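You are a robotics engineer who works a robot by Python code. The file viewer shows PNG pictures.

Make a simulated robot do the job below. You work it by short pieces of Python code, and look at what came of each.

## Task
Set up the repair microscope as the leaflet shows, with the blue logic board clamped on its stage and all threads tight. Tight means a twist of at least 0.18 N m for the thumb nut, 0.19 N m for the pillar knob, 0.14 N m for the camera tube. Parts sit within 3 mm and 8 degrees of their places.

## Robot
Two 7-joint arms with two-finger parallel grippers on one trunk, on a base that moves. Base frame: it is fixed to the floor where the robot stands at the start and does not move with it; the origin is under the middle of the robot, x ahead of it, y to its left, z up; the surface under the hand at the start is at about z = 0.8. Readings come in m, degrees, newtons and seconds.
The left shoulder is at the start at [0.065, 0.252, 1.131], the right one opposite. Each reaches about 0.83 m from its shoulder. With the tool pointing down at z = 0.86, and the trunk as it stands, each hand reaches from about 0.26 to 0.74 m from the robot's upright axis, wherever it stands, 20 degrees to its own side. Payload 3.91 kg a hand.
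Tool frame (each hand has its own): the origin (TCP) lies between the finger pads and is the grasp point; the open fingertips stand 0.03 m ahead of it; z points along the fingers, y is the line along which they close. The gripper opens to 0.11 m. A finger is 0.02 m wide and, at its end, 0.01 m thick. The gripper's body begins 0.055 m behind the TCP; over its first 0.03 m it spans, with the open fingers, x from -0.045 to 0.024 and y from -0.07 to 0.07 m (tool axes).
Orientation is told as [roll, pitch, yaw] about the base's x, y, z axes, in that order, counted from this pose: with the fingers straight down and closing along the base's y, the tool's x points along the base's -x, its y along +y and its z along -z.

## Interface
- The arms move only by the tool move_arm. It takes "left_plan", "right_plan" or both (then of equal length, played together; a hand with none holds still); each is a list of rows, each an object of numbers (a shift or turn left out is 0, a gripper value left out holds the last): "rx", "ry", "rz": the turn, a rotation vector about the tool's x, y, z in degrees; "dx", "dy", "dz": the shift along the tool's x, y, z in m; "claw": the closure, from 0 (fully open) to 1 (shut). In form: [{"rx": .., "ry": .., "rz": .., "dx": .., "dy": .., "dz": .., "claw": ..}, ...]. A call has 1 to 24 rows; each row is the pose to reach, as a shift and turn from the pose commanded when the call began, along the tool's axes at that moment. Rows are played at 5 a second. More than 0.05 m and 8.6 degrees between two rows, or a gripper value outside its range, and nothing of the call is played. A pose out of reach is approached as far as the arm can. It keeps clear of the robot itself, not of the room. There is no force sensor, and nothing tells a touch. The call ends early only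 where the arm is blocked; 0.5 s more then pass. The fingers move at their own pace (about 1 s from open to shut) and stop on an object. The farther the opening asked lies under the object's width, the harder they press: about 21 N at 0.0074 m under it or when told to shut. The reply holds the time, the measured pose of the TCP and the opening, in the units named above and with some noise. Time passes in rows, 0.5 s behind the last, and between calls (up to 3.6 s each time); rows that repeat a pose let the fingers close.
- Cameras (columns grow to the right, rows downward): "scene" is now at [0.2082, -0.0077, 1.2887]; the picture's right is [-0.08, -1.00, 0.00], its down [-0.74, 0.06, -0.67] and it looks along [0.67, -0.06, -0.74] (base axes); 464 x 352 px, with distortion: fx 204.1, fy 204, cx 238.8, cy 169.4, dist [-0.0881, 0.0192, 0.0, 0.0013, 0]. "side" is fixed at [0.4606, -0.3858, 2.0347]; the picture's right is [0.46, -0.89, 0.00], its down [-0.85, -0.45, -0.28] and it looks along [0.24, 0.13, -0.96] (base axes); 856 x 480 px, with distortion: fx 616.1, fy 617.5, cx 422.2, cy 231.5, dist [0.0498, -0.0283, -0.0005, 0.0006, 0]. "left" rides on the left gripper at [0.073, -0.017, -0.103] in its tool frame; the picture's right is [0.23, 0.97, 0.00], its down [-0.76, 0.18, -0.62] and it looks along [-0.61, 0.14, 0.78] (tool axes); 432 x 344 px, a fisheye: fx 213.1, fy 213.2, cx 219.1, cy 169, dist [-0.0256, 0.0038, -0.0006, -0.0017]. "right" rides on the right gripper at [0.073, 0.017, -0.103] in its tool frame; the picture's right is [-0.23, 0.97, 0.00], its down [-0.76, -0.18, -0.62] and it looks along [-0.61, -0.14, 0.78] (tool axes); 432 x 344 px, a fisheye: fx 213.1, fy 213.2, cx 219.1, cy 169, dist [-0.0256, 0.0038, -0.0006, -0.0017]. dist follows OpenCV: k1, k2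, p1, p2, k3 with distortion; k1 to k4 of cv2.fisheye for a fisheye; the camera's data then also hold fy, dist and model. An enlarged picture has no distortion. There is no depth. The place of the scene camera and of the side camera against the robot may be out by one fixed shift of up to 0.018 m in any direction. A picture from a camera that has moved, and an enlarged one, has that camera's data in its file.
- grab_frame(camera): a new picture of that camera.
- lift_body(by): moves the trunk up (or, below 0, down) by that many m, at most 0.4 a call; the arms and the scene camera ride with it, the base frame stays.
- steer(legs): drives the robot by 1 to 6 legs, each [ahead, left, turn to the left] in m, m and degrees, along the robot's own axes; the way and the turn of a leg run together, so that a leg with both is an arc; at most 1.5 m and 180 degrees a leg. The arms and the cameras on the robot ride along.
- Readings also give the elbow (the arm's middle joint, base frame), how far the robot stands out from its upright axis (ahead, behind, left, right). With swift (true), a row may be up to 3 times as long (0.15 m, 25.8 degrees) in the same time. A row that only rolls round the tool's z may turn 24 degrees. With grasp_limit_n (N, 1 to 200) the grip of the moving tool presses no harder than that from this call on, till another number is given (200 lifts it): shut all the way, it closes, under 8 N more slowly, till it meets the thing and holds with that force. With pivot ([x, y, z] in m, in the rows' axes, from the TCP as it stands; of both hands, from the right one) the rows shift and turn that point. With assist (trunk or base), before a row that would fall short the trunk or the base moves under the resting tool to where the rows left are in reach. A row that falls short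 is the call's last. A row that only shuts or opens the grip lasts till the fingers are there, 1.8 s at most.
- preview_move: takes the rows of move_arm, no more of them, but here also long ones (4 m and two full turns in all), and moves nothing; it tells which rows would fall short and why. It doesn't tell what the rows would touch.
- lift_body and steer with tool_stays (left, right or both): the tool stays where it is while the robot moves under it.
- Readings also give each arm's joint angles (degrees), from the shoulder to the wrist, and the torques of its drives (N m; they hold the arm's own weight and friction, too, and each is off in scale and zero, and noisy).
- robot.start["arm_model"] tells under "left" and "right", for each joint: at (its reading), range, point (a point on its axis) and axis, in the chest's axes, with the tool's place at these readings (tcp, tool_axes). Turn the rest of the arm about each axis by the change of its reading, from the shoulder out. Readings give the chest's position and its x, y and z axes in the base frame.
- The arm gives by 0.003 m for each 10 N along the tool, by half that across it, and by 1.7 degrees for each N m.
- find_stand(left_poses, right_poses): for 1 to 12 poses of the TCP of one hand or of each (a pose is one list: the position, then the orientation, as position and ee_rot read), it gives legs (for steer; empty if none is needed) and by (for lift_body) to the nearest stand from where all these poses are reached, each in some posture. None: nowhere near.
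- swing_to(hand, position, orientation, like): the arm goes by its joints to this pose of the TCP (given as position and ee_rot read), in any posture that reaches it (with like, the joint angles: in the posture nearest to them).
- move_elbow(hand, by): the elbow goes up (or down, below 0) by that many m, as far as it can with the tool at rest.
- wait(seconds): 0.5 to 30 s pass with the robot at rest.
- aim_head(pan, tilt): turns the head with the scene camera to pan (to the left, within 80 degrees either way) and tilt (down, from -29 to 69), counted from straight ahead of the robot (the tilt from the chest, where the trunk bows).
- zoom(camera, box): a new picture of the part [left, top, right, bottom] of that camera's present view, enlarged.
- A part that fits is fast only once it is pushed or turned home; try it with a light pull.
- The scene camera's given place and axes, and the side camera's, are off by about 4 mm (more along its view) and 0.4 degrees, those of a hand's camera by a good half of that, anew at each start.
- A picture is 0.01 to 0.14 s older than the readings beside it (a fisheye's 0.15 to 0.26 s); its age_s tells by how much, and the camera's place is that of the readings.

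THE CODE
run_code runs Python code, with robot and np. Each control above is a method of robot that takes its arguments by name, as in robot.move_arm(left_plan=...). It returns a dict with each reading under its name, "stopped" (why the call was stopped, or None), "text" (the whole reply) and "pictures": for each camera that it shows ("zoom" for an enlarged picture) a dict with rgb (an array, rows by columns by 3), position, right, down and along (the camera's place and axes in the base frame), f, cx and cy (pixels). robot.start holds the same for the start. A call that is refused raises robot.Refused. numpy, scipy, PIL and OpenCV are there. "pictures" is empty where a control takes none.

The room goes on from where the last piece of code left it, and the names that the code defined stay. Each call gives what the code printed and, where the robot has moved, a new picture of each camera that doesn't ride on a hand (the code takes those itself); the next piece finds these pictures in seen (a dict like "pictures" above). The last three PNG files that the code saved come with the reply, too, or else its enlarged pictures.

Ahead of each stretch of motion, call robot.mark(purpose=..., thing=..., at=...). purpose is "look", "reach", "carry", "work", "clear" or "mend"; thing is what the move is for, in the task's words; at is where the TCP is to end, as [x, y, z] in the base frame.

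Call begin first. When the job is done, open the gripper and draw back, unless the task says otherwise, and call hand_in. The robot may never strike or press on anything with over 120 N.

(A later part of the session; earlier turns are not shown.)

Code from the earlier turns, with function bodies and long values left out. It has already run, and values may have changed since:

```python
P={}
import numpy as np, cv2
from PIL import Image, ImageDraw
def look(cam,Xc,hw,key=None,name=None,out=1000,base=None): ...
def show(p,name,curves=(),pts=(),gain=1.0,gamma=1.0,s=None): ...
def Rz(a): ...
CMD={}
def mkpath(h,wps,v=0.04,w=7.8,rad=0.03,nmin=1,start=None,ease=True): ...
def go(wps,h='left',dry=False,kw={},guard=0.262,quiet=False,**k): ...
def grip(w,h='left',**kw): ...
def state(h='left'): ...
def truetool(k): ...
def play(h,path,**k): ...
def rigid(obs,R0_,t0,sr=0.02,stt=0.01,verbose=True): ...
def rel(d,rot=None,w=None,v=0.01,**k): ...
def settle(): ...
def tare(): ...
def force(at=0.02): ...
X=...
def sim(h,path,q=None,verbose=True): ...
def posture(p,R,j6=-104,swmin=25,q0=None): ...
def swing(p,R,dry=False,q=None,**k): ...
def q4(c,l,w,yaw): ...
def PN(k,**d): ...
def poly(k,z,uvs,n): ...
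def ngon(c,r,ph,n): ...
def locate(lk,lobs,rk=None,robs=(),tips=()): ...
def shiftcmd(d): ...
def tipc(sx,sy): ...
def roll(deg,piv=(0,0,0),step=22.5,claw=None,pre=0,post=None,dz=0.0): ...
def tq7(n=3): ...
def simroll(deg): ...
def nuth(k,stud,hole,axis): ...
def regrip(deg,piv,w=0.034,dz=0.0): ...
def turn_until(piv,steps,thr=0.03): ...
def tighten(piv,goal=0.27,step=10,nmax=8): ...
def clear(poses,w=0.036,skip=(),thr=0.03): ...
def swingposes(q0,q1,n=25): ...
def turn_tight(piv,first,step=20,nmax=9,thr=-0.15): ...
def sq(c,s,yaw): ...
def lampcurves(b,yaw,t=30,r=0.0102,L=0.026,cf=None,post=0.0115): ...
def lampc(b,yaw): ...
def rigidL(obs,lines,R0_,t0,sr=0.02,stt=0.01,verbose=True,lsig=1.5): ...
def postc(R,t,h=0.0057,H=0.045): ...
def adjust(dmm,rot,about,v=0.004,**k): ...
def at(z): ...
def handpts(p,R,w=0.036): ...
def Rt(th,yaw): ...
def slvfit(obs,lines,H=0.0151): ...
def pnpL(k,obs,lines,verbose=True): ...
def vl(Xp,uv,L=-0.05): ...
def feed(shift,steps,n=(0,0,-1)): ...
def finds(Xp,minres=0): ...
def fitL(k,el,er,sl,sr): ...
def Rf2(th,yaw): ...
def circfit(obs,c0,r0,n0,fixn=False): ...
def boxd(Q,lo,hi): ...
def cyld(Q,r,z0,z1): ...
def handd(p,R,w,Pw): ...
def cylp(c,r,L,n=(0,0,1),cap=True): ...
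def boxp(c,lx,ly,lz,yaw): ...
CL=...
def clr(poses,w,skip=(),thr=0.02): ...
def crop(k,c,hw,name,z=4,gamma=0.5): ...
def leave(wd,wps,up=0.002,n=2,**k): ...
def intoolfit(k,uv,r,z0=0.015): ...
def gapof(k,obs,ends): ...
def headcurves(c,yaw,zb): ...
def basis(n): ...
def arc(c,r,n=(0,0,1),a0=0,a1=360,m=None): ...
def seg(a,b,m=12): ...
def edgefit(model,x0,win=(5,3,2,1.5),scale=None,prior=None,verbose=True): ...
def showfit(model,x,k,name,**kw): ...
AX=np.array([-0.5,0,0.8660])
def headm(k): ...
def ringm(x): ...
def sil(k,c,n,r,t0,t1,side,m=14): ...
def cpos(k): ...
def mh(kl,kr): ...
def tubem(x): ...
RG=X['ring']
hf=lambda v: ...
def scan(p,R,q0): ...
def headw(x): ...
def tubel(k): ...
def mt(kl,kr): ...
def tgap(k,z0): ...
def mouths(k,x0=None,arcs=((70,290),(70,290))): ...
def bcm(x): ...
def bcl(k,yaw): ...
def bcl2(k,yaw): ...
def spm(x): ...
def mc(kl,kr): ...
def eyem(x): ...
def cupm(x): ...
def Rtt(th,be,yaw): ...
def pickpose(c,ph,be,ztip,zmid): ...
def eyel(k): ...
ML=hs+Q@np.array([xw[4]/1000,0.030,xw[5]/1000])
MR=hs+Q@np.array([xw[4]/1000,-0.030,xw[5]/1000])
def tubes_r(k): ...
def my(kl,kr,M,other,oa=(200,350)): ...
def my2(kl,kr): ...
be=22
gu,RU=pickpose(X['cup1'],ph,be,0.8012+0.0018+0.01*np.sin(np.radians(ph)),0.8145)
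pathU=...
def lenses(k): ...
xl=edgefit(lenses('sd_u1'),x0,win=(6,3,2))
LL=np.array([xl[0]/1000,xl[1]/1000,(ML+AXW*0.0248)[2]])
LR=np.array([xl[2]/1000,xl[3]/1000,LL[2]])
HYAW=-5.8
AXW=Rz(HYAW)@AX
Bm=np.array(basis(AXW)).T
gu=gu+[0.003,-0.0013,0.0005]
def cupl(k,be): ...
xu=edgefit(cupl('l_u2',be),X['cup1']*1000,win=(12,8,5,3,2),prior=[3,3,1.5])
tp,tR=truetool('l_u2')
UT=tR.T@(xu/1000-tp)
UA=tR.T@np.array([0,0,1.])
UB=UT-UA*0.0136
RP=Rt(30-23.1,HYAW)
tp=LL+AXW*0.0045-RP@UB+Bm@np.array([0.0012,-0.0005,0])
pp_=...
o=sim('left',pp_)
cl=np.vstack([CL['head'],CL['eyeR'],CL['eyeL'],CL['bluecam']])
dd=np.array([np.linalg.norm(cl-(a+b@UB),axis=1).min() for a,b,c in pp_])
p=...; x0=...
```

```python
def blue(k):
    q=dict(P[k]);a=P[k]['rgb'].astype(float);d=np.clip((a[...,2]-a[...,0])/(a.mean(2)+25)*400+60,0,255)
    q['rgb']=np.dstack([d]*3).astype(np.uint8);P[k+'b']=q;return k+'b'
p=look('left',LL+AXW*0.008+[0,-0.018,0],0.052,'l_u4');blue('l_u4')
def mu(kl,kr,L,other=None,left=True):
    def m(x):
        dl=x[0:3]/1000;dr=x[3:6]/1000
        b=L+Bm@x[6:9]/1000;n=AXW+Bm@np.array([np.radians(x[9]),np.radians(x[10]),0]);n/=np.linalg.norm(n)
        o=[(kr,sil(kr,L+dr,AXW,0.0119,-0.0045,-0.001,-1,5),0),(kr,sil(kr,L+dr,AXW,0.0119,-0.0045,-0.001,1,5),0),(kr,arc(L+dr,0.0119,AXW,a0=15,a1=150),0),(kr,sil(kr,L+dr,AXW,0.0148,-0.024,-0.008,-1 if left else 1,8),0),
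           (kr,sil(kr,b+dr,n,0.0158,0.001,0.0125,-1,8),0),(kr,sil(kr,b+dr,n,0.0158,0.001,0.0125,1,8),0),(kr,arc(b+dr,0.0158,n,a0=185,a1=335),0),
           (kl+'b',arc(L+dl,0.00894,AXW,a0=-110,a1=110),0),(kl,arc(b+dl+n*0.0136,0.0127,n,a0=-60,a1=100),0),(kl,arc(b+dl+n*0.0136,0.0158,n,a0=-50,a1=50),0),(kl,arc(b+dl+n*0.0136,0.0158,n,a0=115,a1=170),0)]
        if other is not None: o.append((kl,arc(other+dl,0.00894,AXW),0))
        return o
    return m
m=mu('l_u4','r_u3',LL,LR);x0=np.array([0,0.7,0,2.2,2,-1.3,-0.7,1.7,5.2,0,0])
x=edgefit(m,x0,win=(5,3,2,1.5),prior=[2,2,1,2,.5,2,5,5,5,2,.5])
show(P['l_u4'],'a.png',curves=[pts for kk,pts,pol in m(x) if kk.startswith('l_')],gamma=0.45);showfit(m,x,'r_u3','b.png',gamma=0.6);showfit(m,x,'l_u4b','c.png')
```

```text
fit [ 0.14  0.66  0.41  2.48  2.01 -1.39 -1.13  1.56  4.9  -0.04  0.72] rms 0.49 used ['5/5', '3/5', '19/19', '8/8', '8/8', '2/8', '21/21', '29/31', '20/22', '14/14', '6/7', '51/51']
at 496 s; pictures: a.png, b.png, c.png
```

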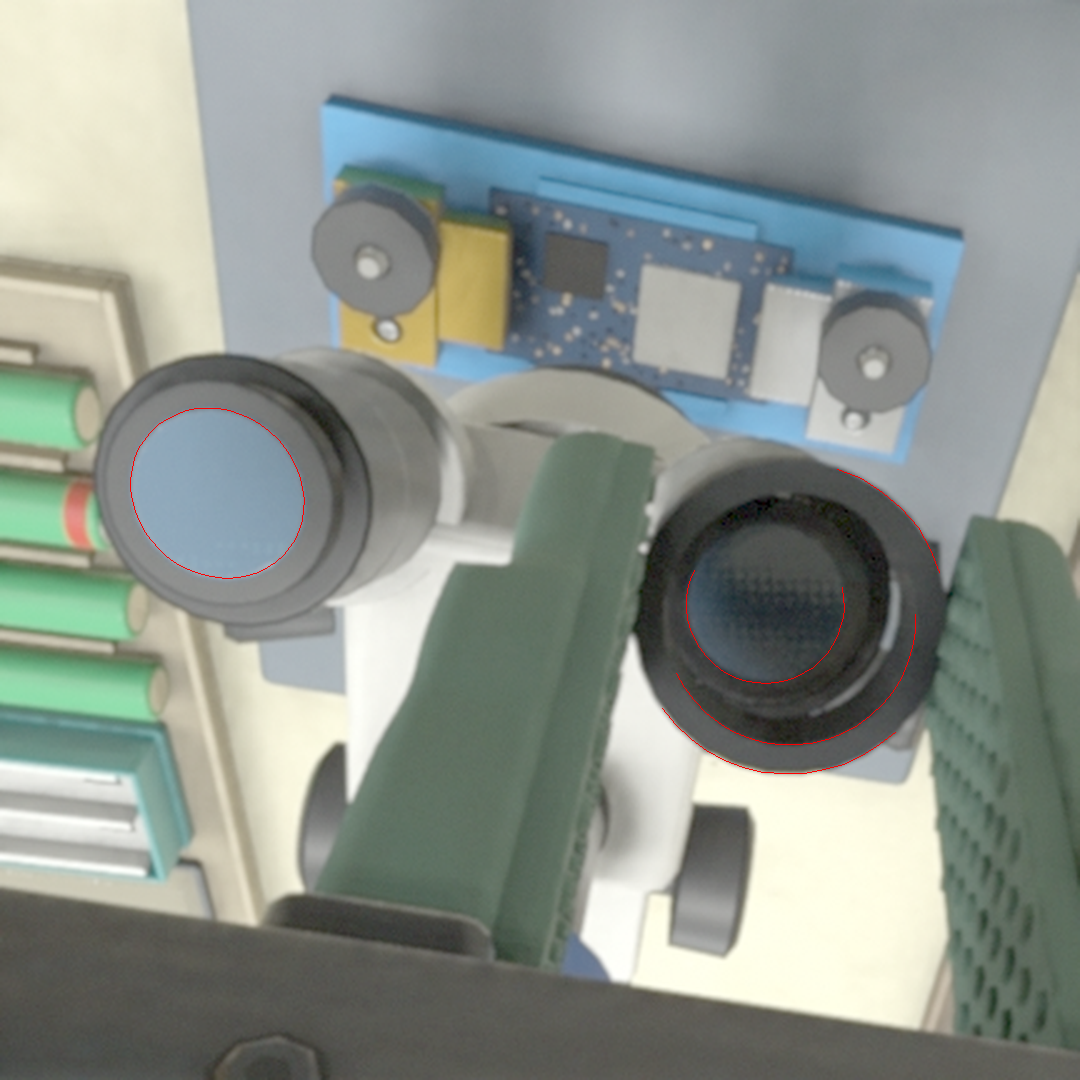

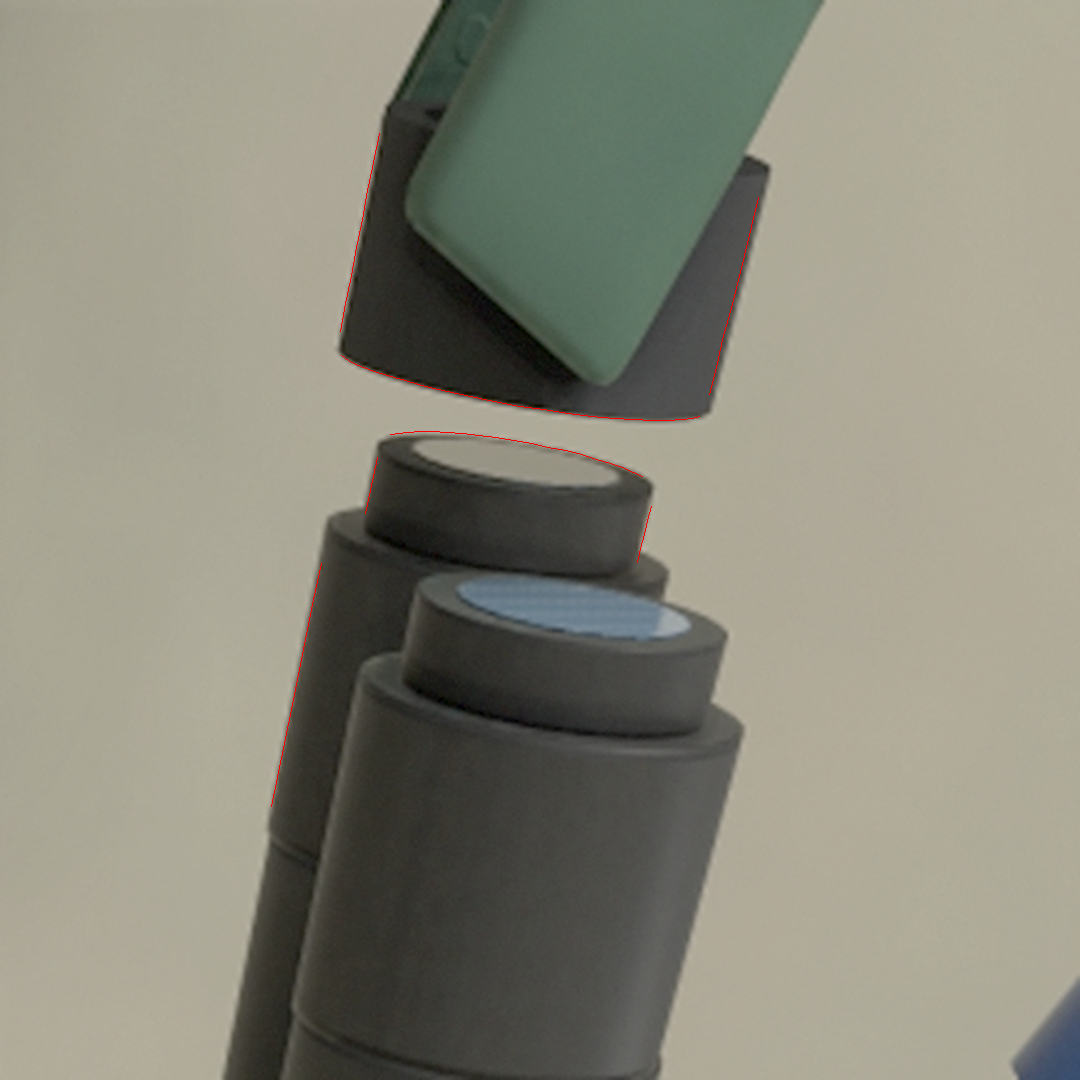

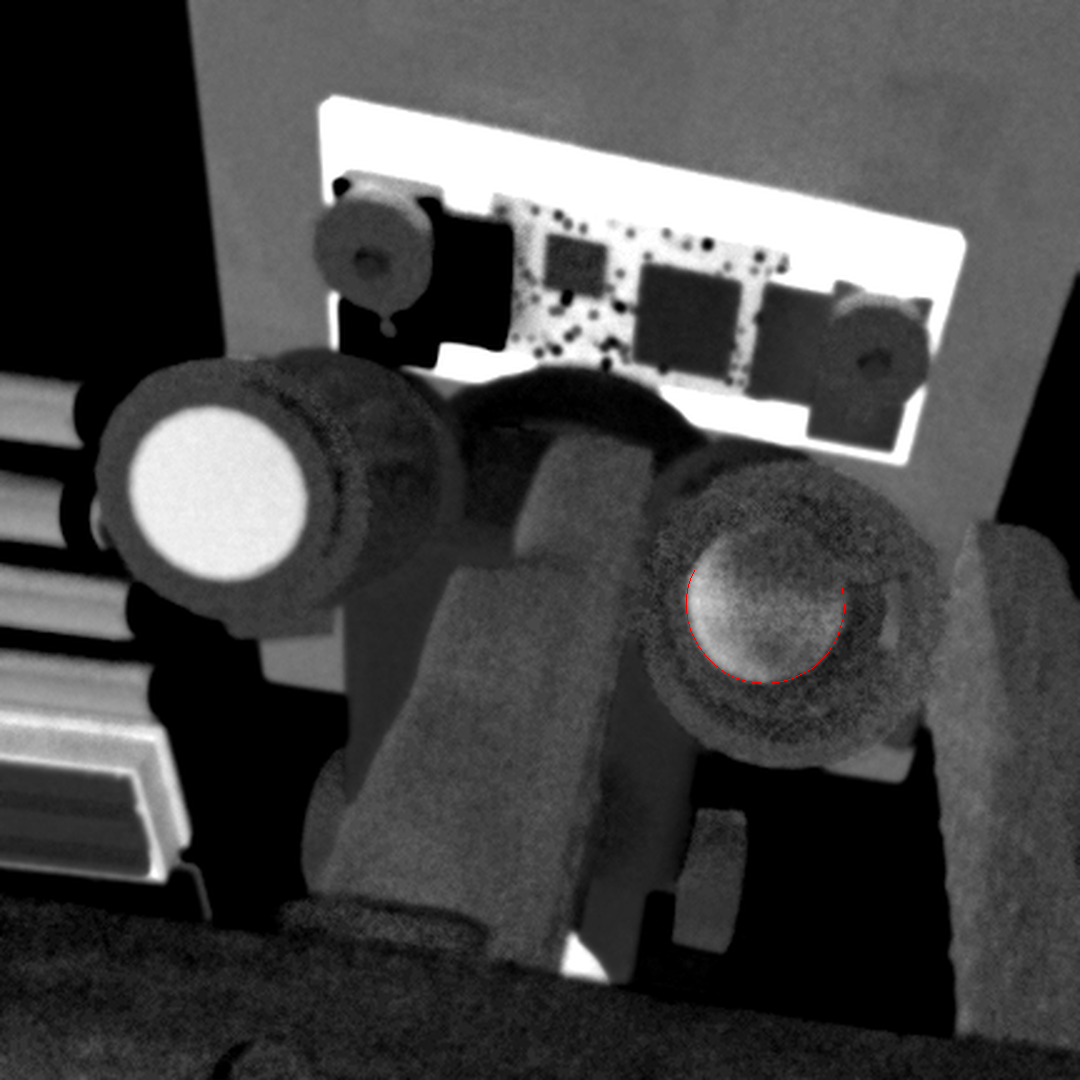

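```python
def mu(kl,kr,L,other=None,left=True):
    def m(x):
        dl=x[0:3]/1000;dr=x[3:6]/1000;RS=0.01165
        b=L+Bm@x[6:9]/1000;n=AXW+Bm@np.array([np.radians(x[9]),np.radians(x[10]),0]);n/=np.linalg.norm(n)
        o=[(kr,sil(kr,L+dr,AXW,RS,-0.0045,-0.001,-1,5),0),(kr,sil(kr,L+dr,AXW,RS,-0.0045,-0.001,1,5),0),(kr,arc(L+dr,0.00894,AXW,a0=200,a1=330),0),(kr,sil(kr,L+dr,AXW,0.0147,-0.024,-0.008,-1 if left else 1,8),0),
           (kr,sil(kr,b+dr,n,0.0158,0.001,0.0125,-1,8),0),(kr,sil(kr,b+dr,n,0.0158,0.001,0.0125,1,8),0),(kr,arc(b+dr,0.0158,n,a0=185,a1=335),0),
           (kl+'b',arc(L+dl,0.009,AXW,a0=-110,a1=110),0),(kl,arc(b+dl+n*0.0136,0.0127,n,a0=-60,a1=100),0),(kl,arc(b+dl+n*0.0136,0.0158,n,a0=-50,a1=50),0),(kl,arc(b+dl+n*0.0136,0.0158,n,a0=115,a1=170),0)]
        if other is not None: o.append((kl,arc(other+dl,0.00894,AXW),0))
        return o
    return m
feed(Bm@np.array([0.8,-1.5,0]),[2.3],n=-AXW);settle();tare()
p=look('left',LL+AXW*0.008+[0,-0.018,0],0.052,'l_u5');blue('l_u5');p=look('right',LL+AXW*0.003,0.035,'r_u5')
m=mu('l_u5','r_u5',LL,LR);x0=np.array([0.1,0.7,0.4,2.3,2,-1.4,0,0,2.7,0,0.3])
x=edgefit(m,x0,win=(7,5,3,2,1.5),prior=[2,2,1,2,.5,2,5,5,5,2,.5])
show(P['l_u5'],'a.png',curves=[pts for kk,pts,pol in m(x) if kk.startswith('l_')],gamma=0.45);showfit(m,x,'r_u5','b.png',gamma=0.6)
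```

```text
left t 496.2 pos [0.4576, -0.119, 1.0455] rot [0.0, -7.0, -5.5] w 0.031 
  q [97.2, 46.0, -89.6, 133.8, 80.0, -89.2, 82.3] tq [9.8, -0.01, 7.36, 0.26, 0.08, 0.31, 0.1] elb [0.3913, 0.1897, 1.2335]
  err mm [0.21 2.12 0.3 ] deg [-0.01 -0.1   0.3 ]
  hand pushes with F [ 0.3  0.1 -1.6] M [-0.12  0.06 -0.  ] dtq [-0.85  0.3  -0.21 -0.15  0.04  0.1   0.01]
fit [ 0.12 -0.19 -0.58  1.34 -0.64 -0.64  0.35  0.3   1.05 -0.3   0.12] rms 0.57 used ['4/5', '5/5', '12/18', '8/8', '8/8', '8/8', '17/21', '22/31', '18/22', '14/14', '6/7', '51/51']
at 497 s; pictures: scene, side, a.png, b.png
```

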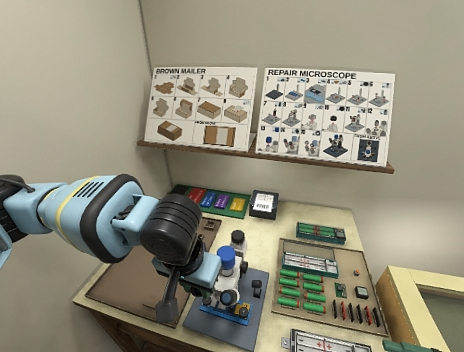

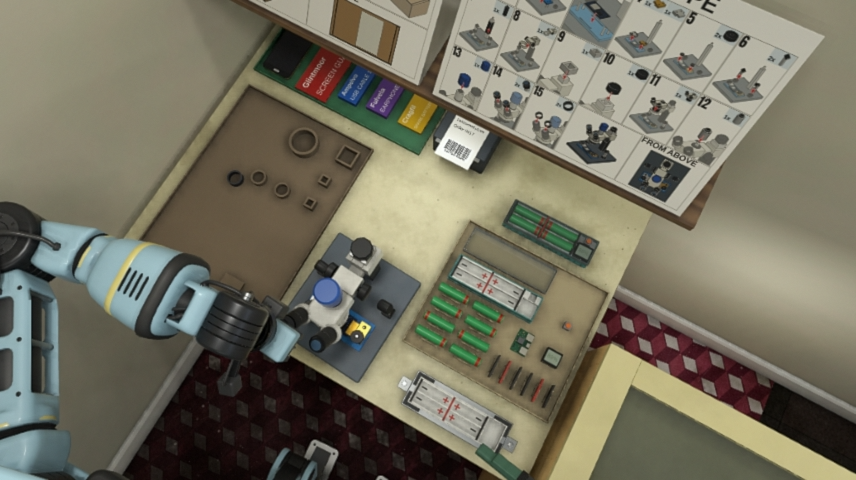

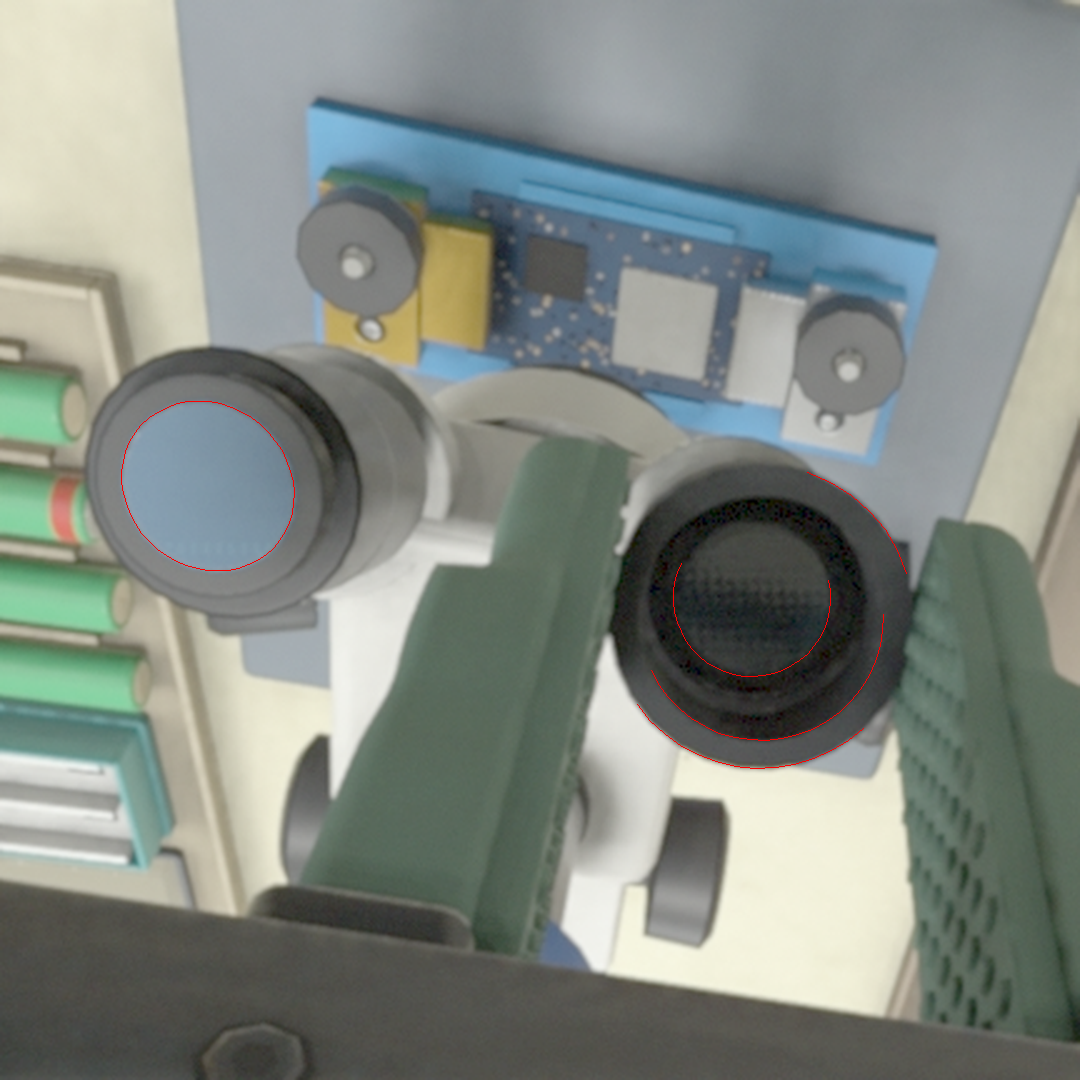

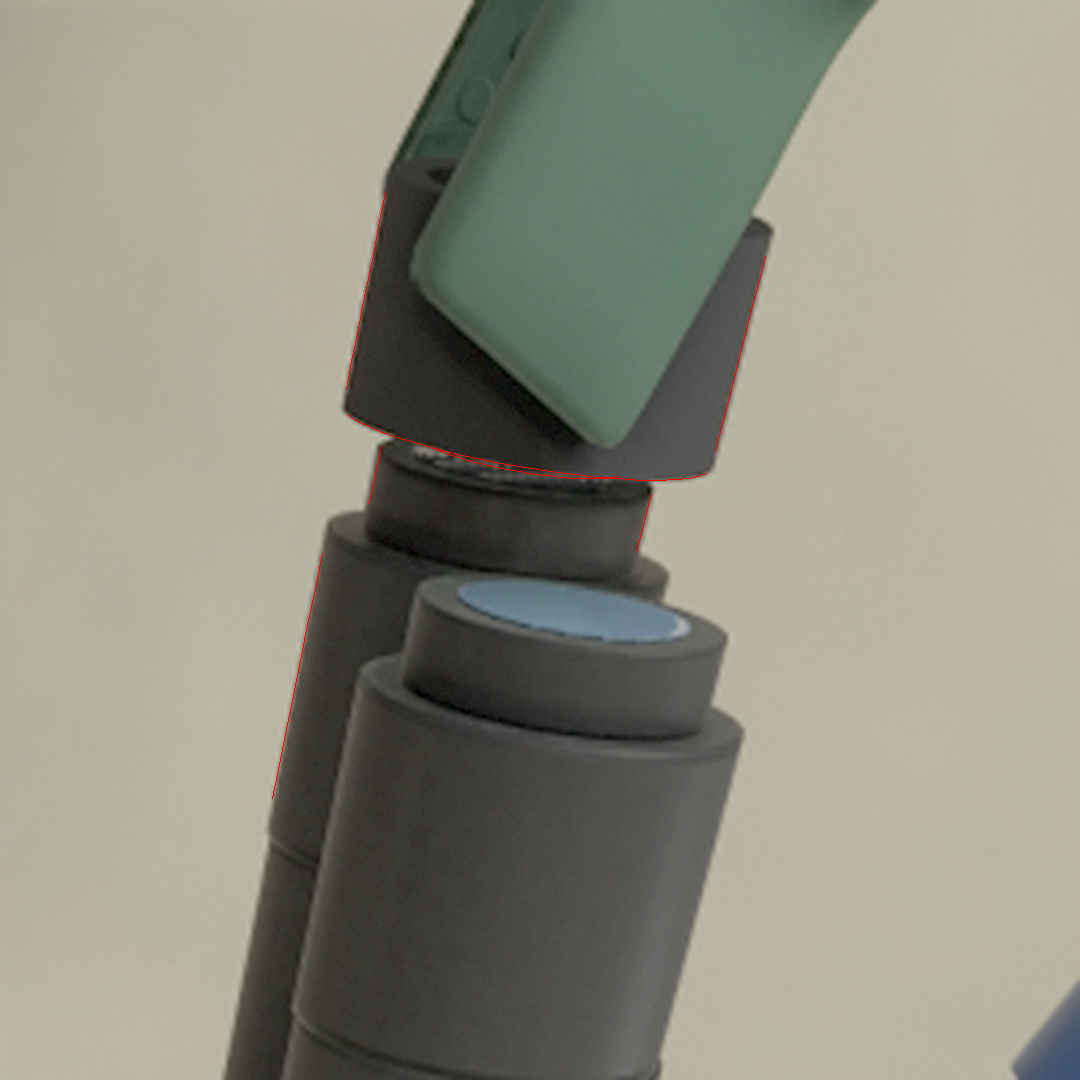

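```python
F=feed(Bm@np.array([-0.2,-0.2,0]),[1.5,3,4.5],n=-AXW);print('axial',F[:3]@-AXW)
p=look('right',LL+AXW*0.003,0.035,'r_u6');show(p,'b.png',gamma=0.6)
```

```text
left t 497.5 pos [0.4577, -0.1206, 1.0434] rot [0.0, -7.1, -5.6] w 0.031 
  q [97.0, 45.7, -89.7, 133.5, 79.8, -89.1, 82.1] tq [9.3, 0.72, 6.8, -0.48, -0.11, 0.37, 0.06] elb [0.3936, 0.1883, 1.2301]
  err mm [-1.75  0.94  2.19] deg [-0.02 -0.2   0.2 ]
  hand pushes with F [ 1.9 -0.3 -3.8] M [-0.04 -0.01 -0.05] dtq [-0.84  0.11 -0.68 -0.55 -0.31  0.12 -0.05]
axial 4.221540960766923
at 498 s; pictures: scene, side, b.png
```

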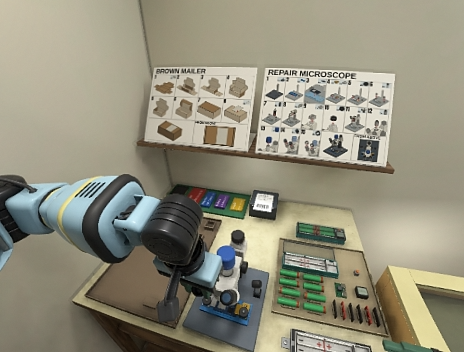

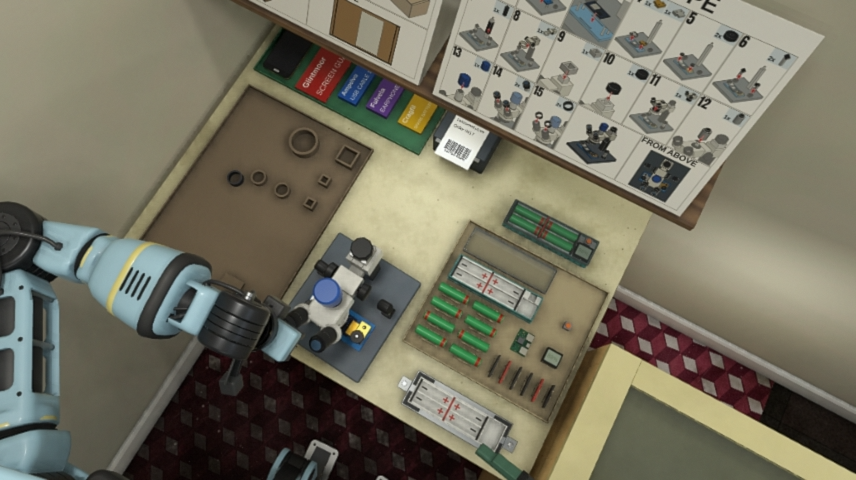

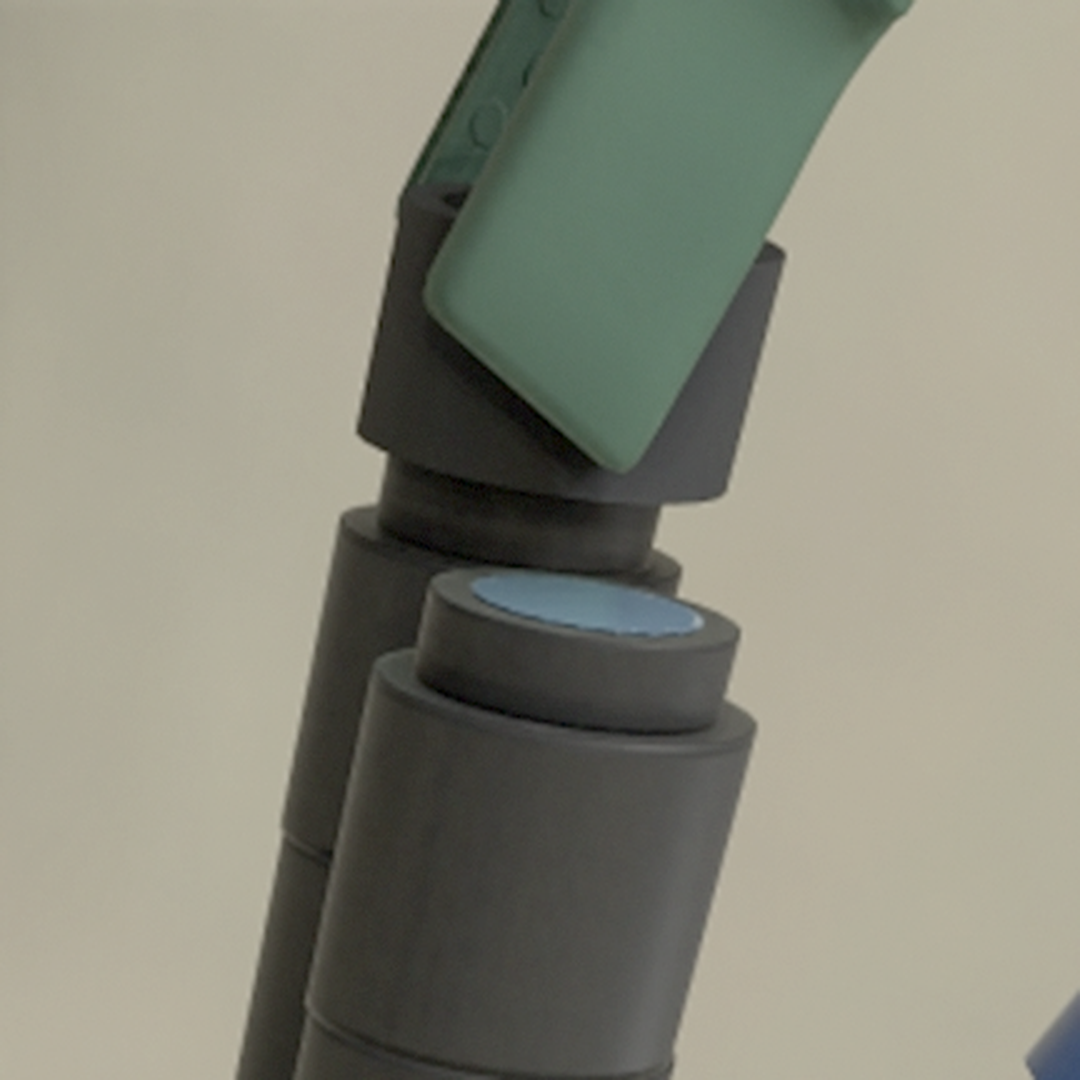

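```python
p=look('left',LL+AXW*0.008+[0,-0.018,0],0.052,'l_u6');blue('l_u6')
def mu2(kl,kr,L,other=None,left=True):
    def m(x):
        dl=x[0:3]/1000;dr=x[3:6]/1000;RS=0.01165
        b=L+Bm@x[6:9]/1000;n=AXW+Bm@np.array([np.radians(x[9]),np.radians(x[10]),0]);n/=np.linalg.norm(n)
        o=[(kr,sil(kr,L+dr,AXW,RS,-0.0055,-0.002,-1,5),0),(kr,sil(kr,L+dr,AXW,RS,-0.0055,-0.002,1,5),0),(kr,arc(L+dr-AXW*0.0068,0.0147,AXW,a0=135,a1=170),0),(kr,sil(kr,L+dr,AXW,0.0147,-0.024,-0.008,-1 if left else 1,8),0),
           (kr,sil(kr,b+dr,n,0.0158,0.001,0.0125,-1,8),0),(kr,sil(kr,b+dr,n,0.0158,0.001,0.0125,1,8),0),(kr,arc(b+dr,0.0158,n,a0=305,a1=338),0),(kr,arc(b+dr,0.0158,n,a0=172,a1=195),0),
           (kl,arc(b+dl+n*0.0136,0.0127,n,a0=-60,a1=100),0),(kl,arc(b+dl+n*0.0136,0.0158,n,a0=-50,a1=50),0),(kl,arc(b+dl+n*0.0136,0.0158,n,a0=115,a1=170),0)]
        if other is not None: o.append((kl,arc(other+dl,0.00894,AXW),0));o.append((kr,arc(other+dr,0.00894,AXW),0))
        return o
    return m
m=mu2('l_u6','r_u6',LL,LR);x0=np.array([0.1,-0.2,-0.5,2.3,-0.6,-0.6,0.3,0,-0.8,0,0.1])
x=edgefit(m,x0,win=(6,4,3,2,1.5),prior=[2,2,1,2,.5,2,5,5,5,2,.5])
show(P['l_u6'],'a.png',curves=[pts for kk,pts,pol in m(x) if kk.startswith('l_')]+[arc(LL+x[:3]/1000,0.01165,AXW)],gamma=0.4);showfit(m,x,'r_u6','b.png',gamma=0.6)
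r=settle();force()
```

```text
fit [ 0.81  0.36 -0.39  1.42 -0.69 -1.01  0.75 -0.78  0.07 -0.41  0.14] rms 0.48 used ['5/5', '5/5', '4/5', '8/8', '8/8', '8/8', '5/5', '5/5', '18/22', '14/14', '5/7', '51/51', '45/51']
  hand pushes with F [ 0.6 -0.2 -1.9] M [ 0.02 -0.12  0.01] dtq [-0.22 -0.02 -0.44 -0.13 -0.21  0.03  0.01]
at 498 s; pictures: scene, side, a.png, b.png
```

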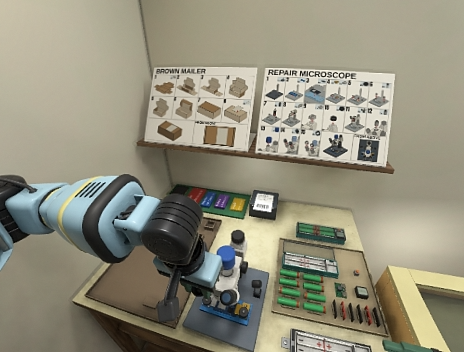

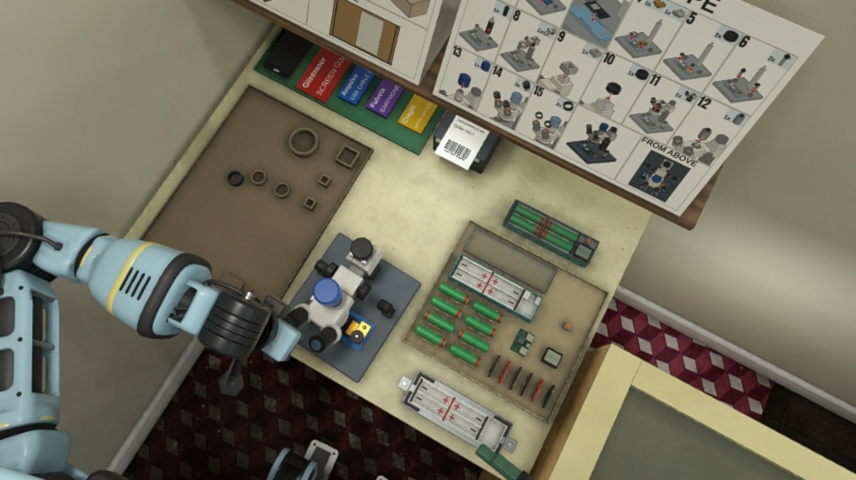

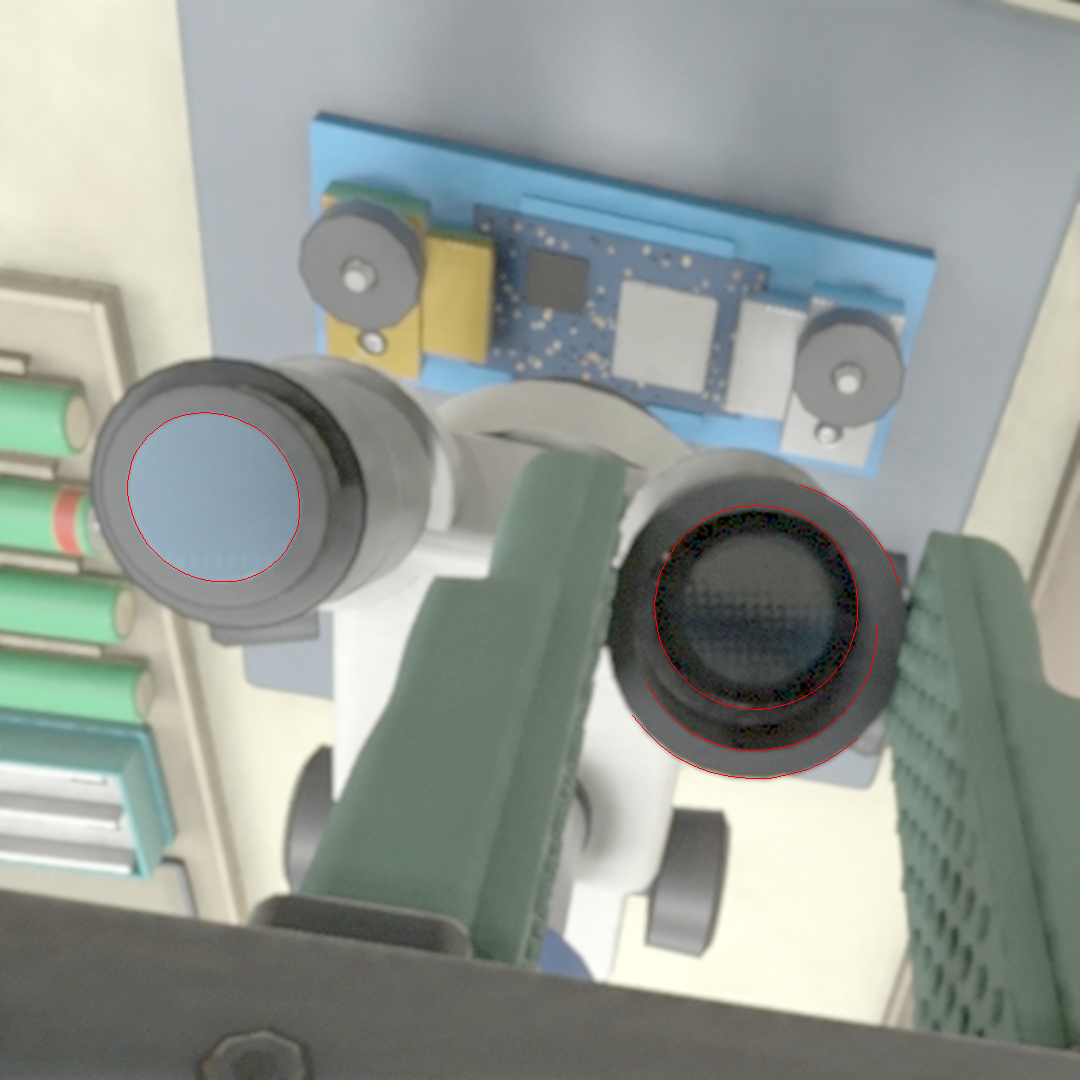

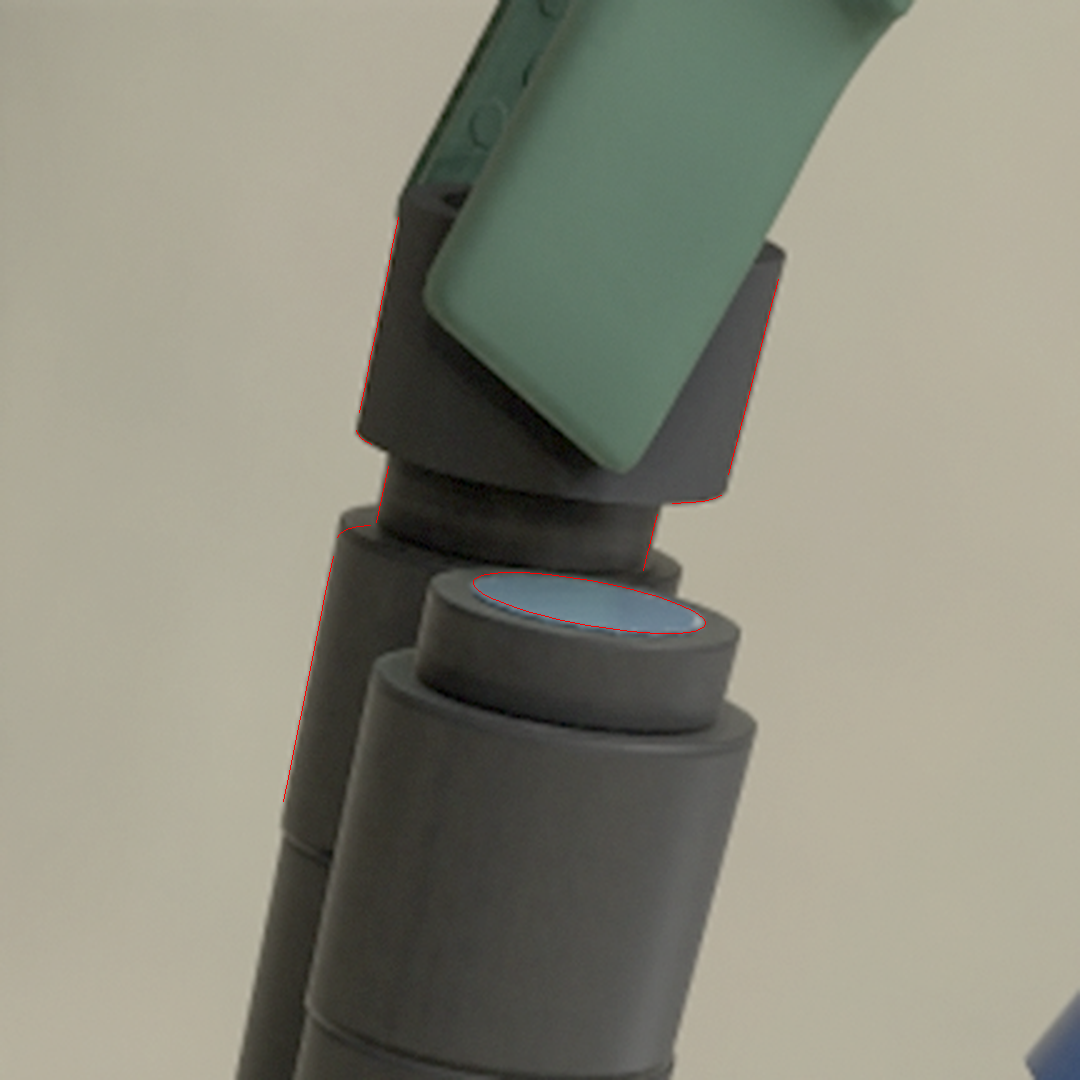

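```python
F=feed(Bm@np.array([-0.8,0.9,0]),[-0.8,0],n=-AXW);settle();F=force();print('axial',F[:3]@-AXW)
p=look('left',LL+AXW*0.008+[0,-0.018,0],0.052,'l_u7');p=look('right',LL+AXW*0.003,0.035,'r_u7')
m=mu2('l_u7','r_u7',LL,LR);x0=x.copy();x0[6:9]=[0,0,-0.8]
x=edgefit(m,x0,win=(7,5,3,2,1.5),prior=[2,2,1,2,.5,2,5,5,5,2,.5])
showfit(m,x,'r_u7','b.png',gamma=0.6)
```

```text
left t 498.5 pos [0.4576, -0.1193, 1.0434] rot [-0.1, -7.1, -5.6] w 0.031 
  q [97.0, 46.0, -89.7, 133.6, 79.7, -89.0, 82.1] tq [9.19, 0.62, 6.82, 0.0, 0.07, 0.16, 0.11] elb [0.3927, 0.1876, 1.2328]
  err mm [-1.18  1.34  2.63] deg [-0.12 -0.19  0.19]
  hand pushes with F [ 0.3  0.1 -2.8] M [ 0.05 -0.13  0.01] dtq [-0.95  0.01 -0.66 -0.07 -0.13 -0.09  0.  ]
  hand pushes with F [ 0.7 -0.6 -2.8] M [ 0.14 -0.06  0.02] dtq [-0.58 -0.37 -0.71 -0.24 -0.15 -0.04  0.  ]
axial 2.777302848049231
fit [ 0.7   0.86 -0.2   1.31 -0.75 -1.15  0.37  0.   -0.45 -0.38  0.17] rms 0.47 used ['0/5', '1/5', '0/5', '6/8', '8/8', '8/8', '5/5', '5/5', '19/22', '14/14', '5/7', '51/51', '49/51']
at 499 s; pictures: scene, side, b.png
```

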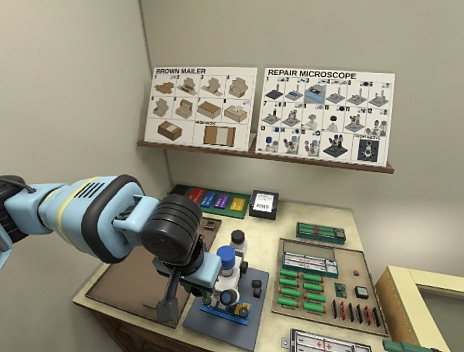

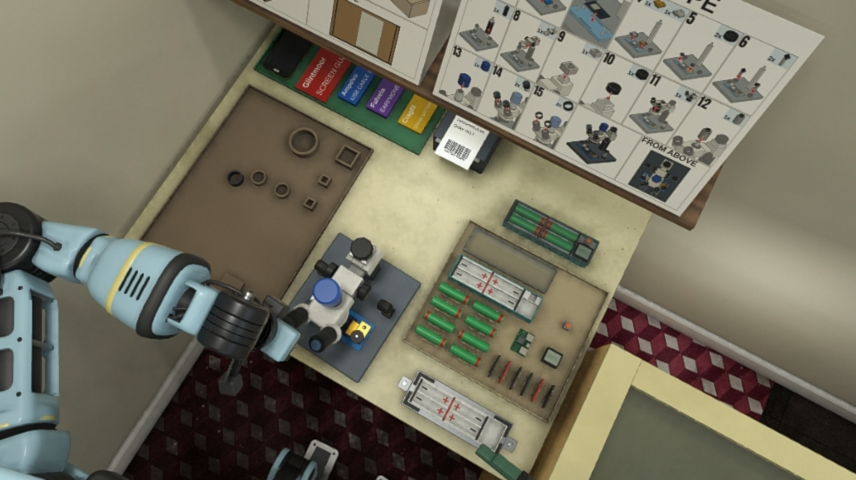

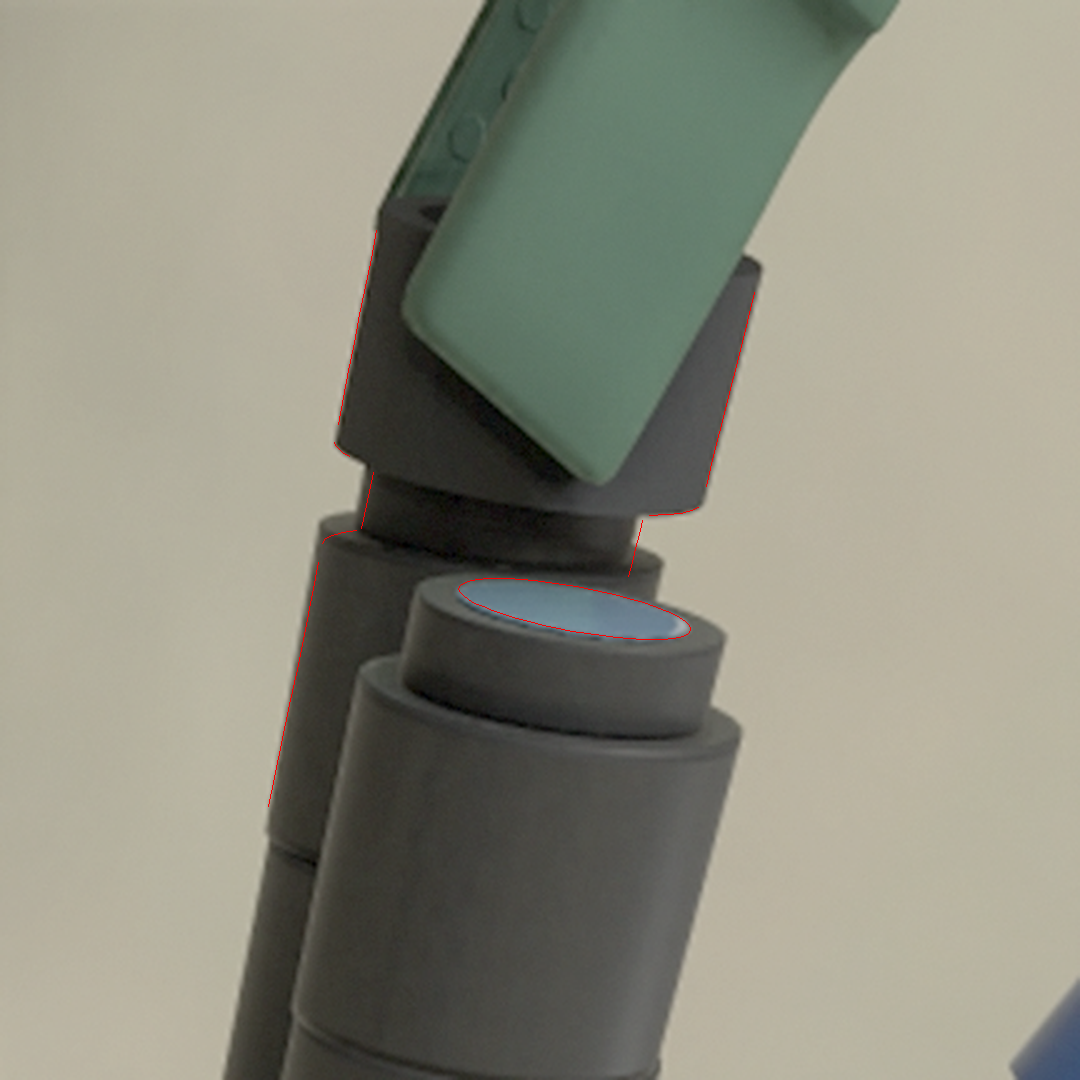

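```python
def avglook(cam,Xc,hw,key,n=6):
    p=look(cam,Xc,hw,key);acc=p['rgb'].astype(float);f0=p['f'];c0=np.array([p['cx'],p['cy']])
    for i in range(n-1):
        q=look(cam,Xc,hw,'tmp');s=f0/q['f'];M=np.array([[s,0,c0[0]-s*q['cx']],[0,s,c0[1]-s*q['cy']]])
        acc+=cv2.warpAffine(q['rgb'].astype(np.float32),M,(432,432),borderMode=cv2.BORDER_REPLICATE)
    P[key]['rgb']=np.clip(acc/n,0,255).astype(np.uint8);P[key]['raw']=acc/n;return P[key]
p=avglook('left',LL+AXW*0.008,0.02,'l_u8',8)
a=p['raw'];Image.fromarray(np.clip((a/70)**0.7*255,0,255).astype(np.uint8)).resize((1080,1080),Image.BICUBIC).save('a.png')
```

```text
at 499 s; pictures: a.png
```

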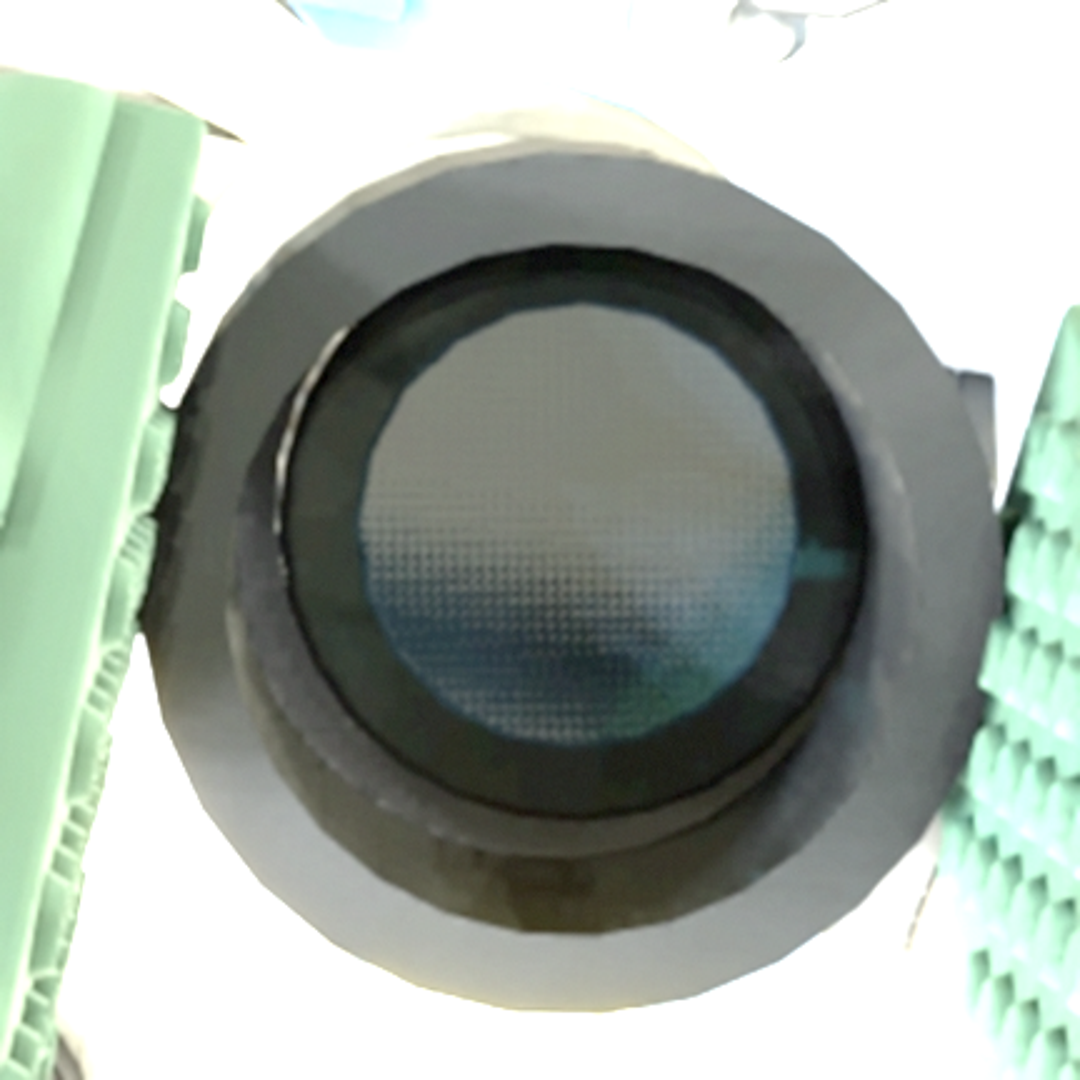

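```python
robot.mark(purpose='mend',thing='eyecup',at=(CMD['left'][0]+AXW*0.004).tolist())
F=feed(Bm@np.array([-0.2,0.2,0]),[-2,-3.8],n=-AXW);settle()
def inside(key,L):
    p=avglook('left',L+AXW*0.008,0.02,key,8)
    a=p['raw'];Image.fromarray(np.clip((a/70)**0.7*255,0,255).astype(np.uint8)).resize((1080,1080),Image.BICUBIC).save('a.png')
inside('l_u9',LL)
p=look('right',LL+AXW*0.003,0.035,'r_u9');show(p,'b.png',gamma=0.6)
```

```text
left t 499.7 pos [0.4559, -0.1189, 1.0449] rot [0.0, -7.1, -5.6] w 0.031 
  q [97.2, 46.0, -89.5, 134.1, 80.1, -89.3, 82.5] tq [10.14, 0.41, 7.52, 0.05, 0.25, 0.21, 0.14] elb [0.3937, 0.188, 1.234]
  err mm [-0.82  1.35  0.94] deg [-0.02 -0.2   0.2 ]
  hand pushes with F [-0.1 -0.2  0.3] M [0.07 0.03 0.04] dtq [ 0.   -0.2   0.04 -0.02  0.05 -0.04  0.03]
at 500 s; pictures: scene, side, a.png, b.png
```

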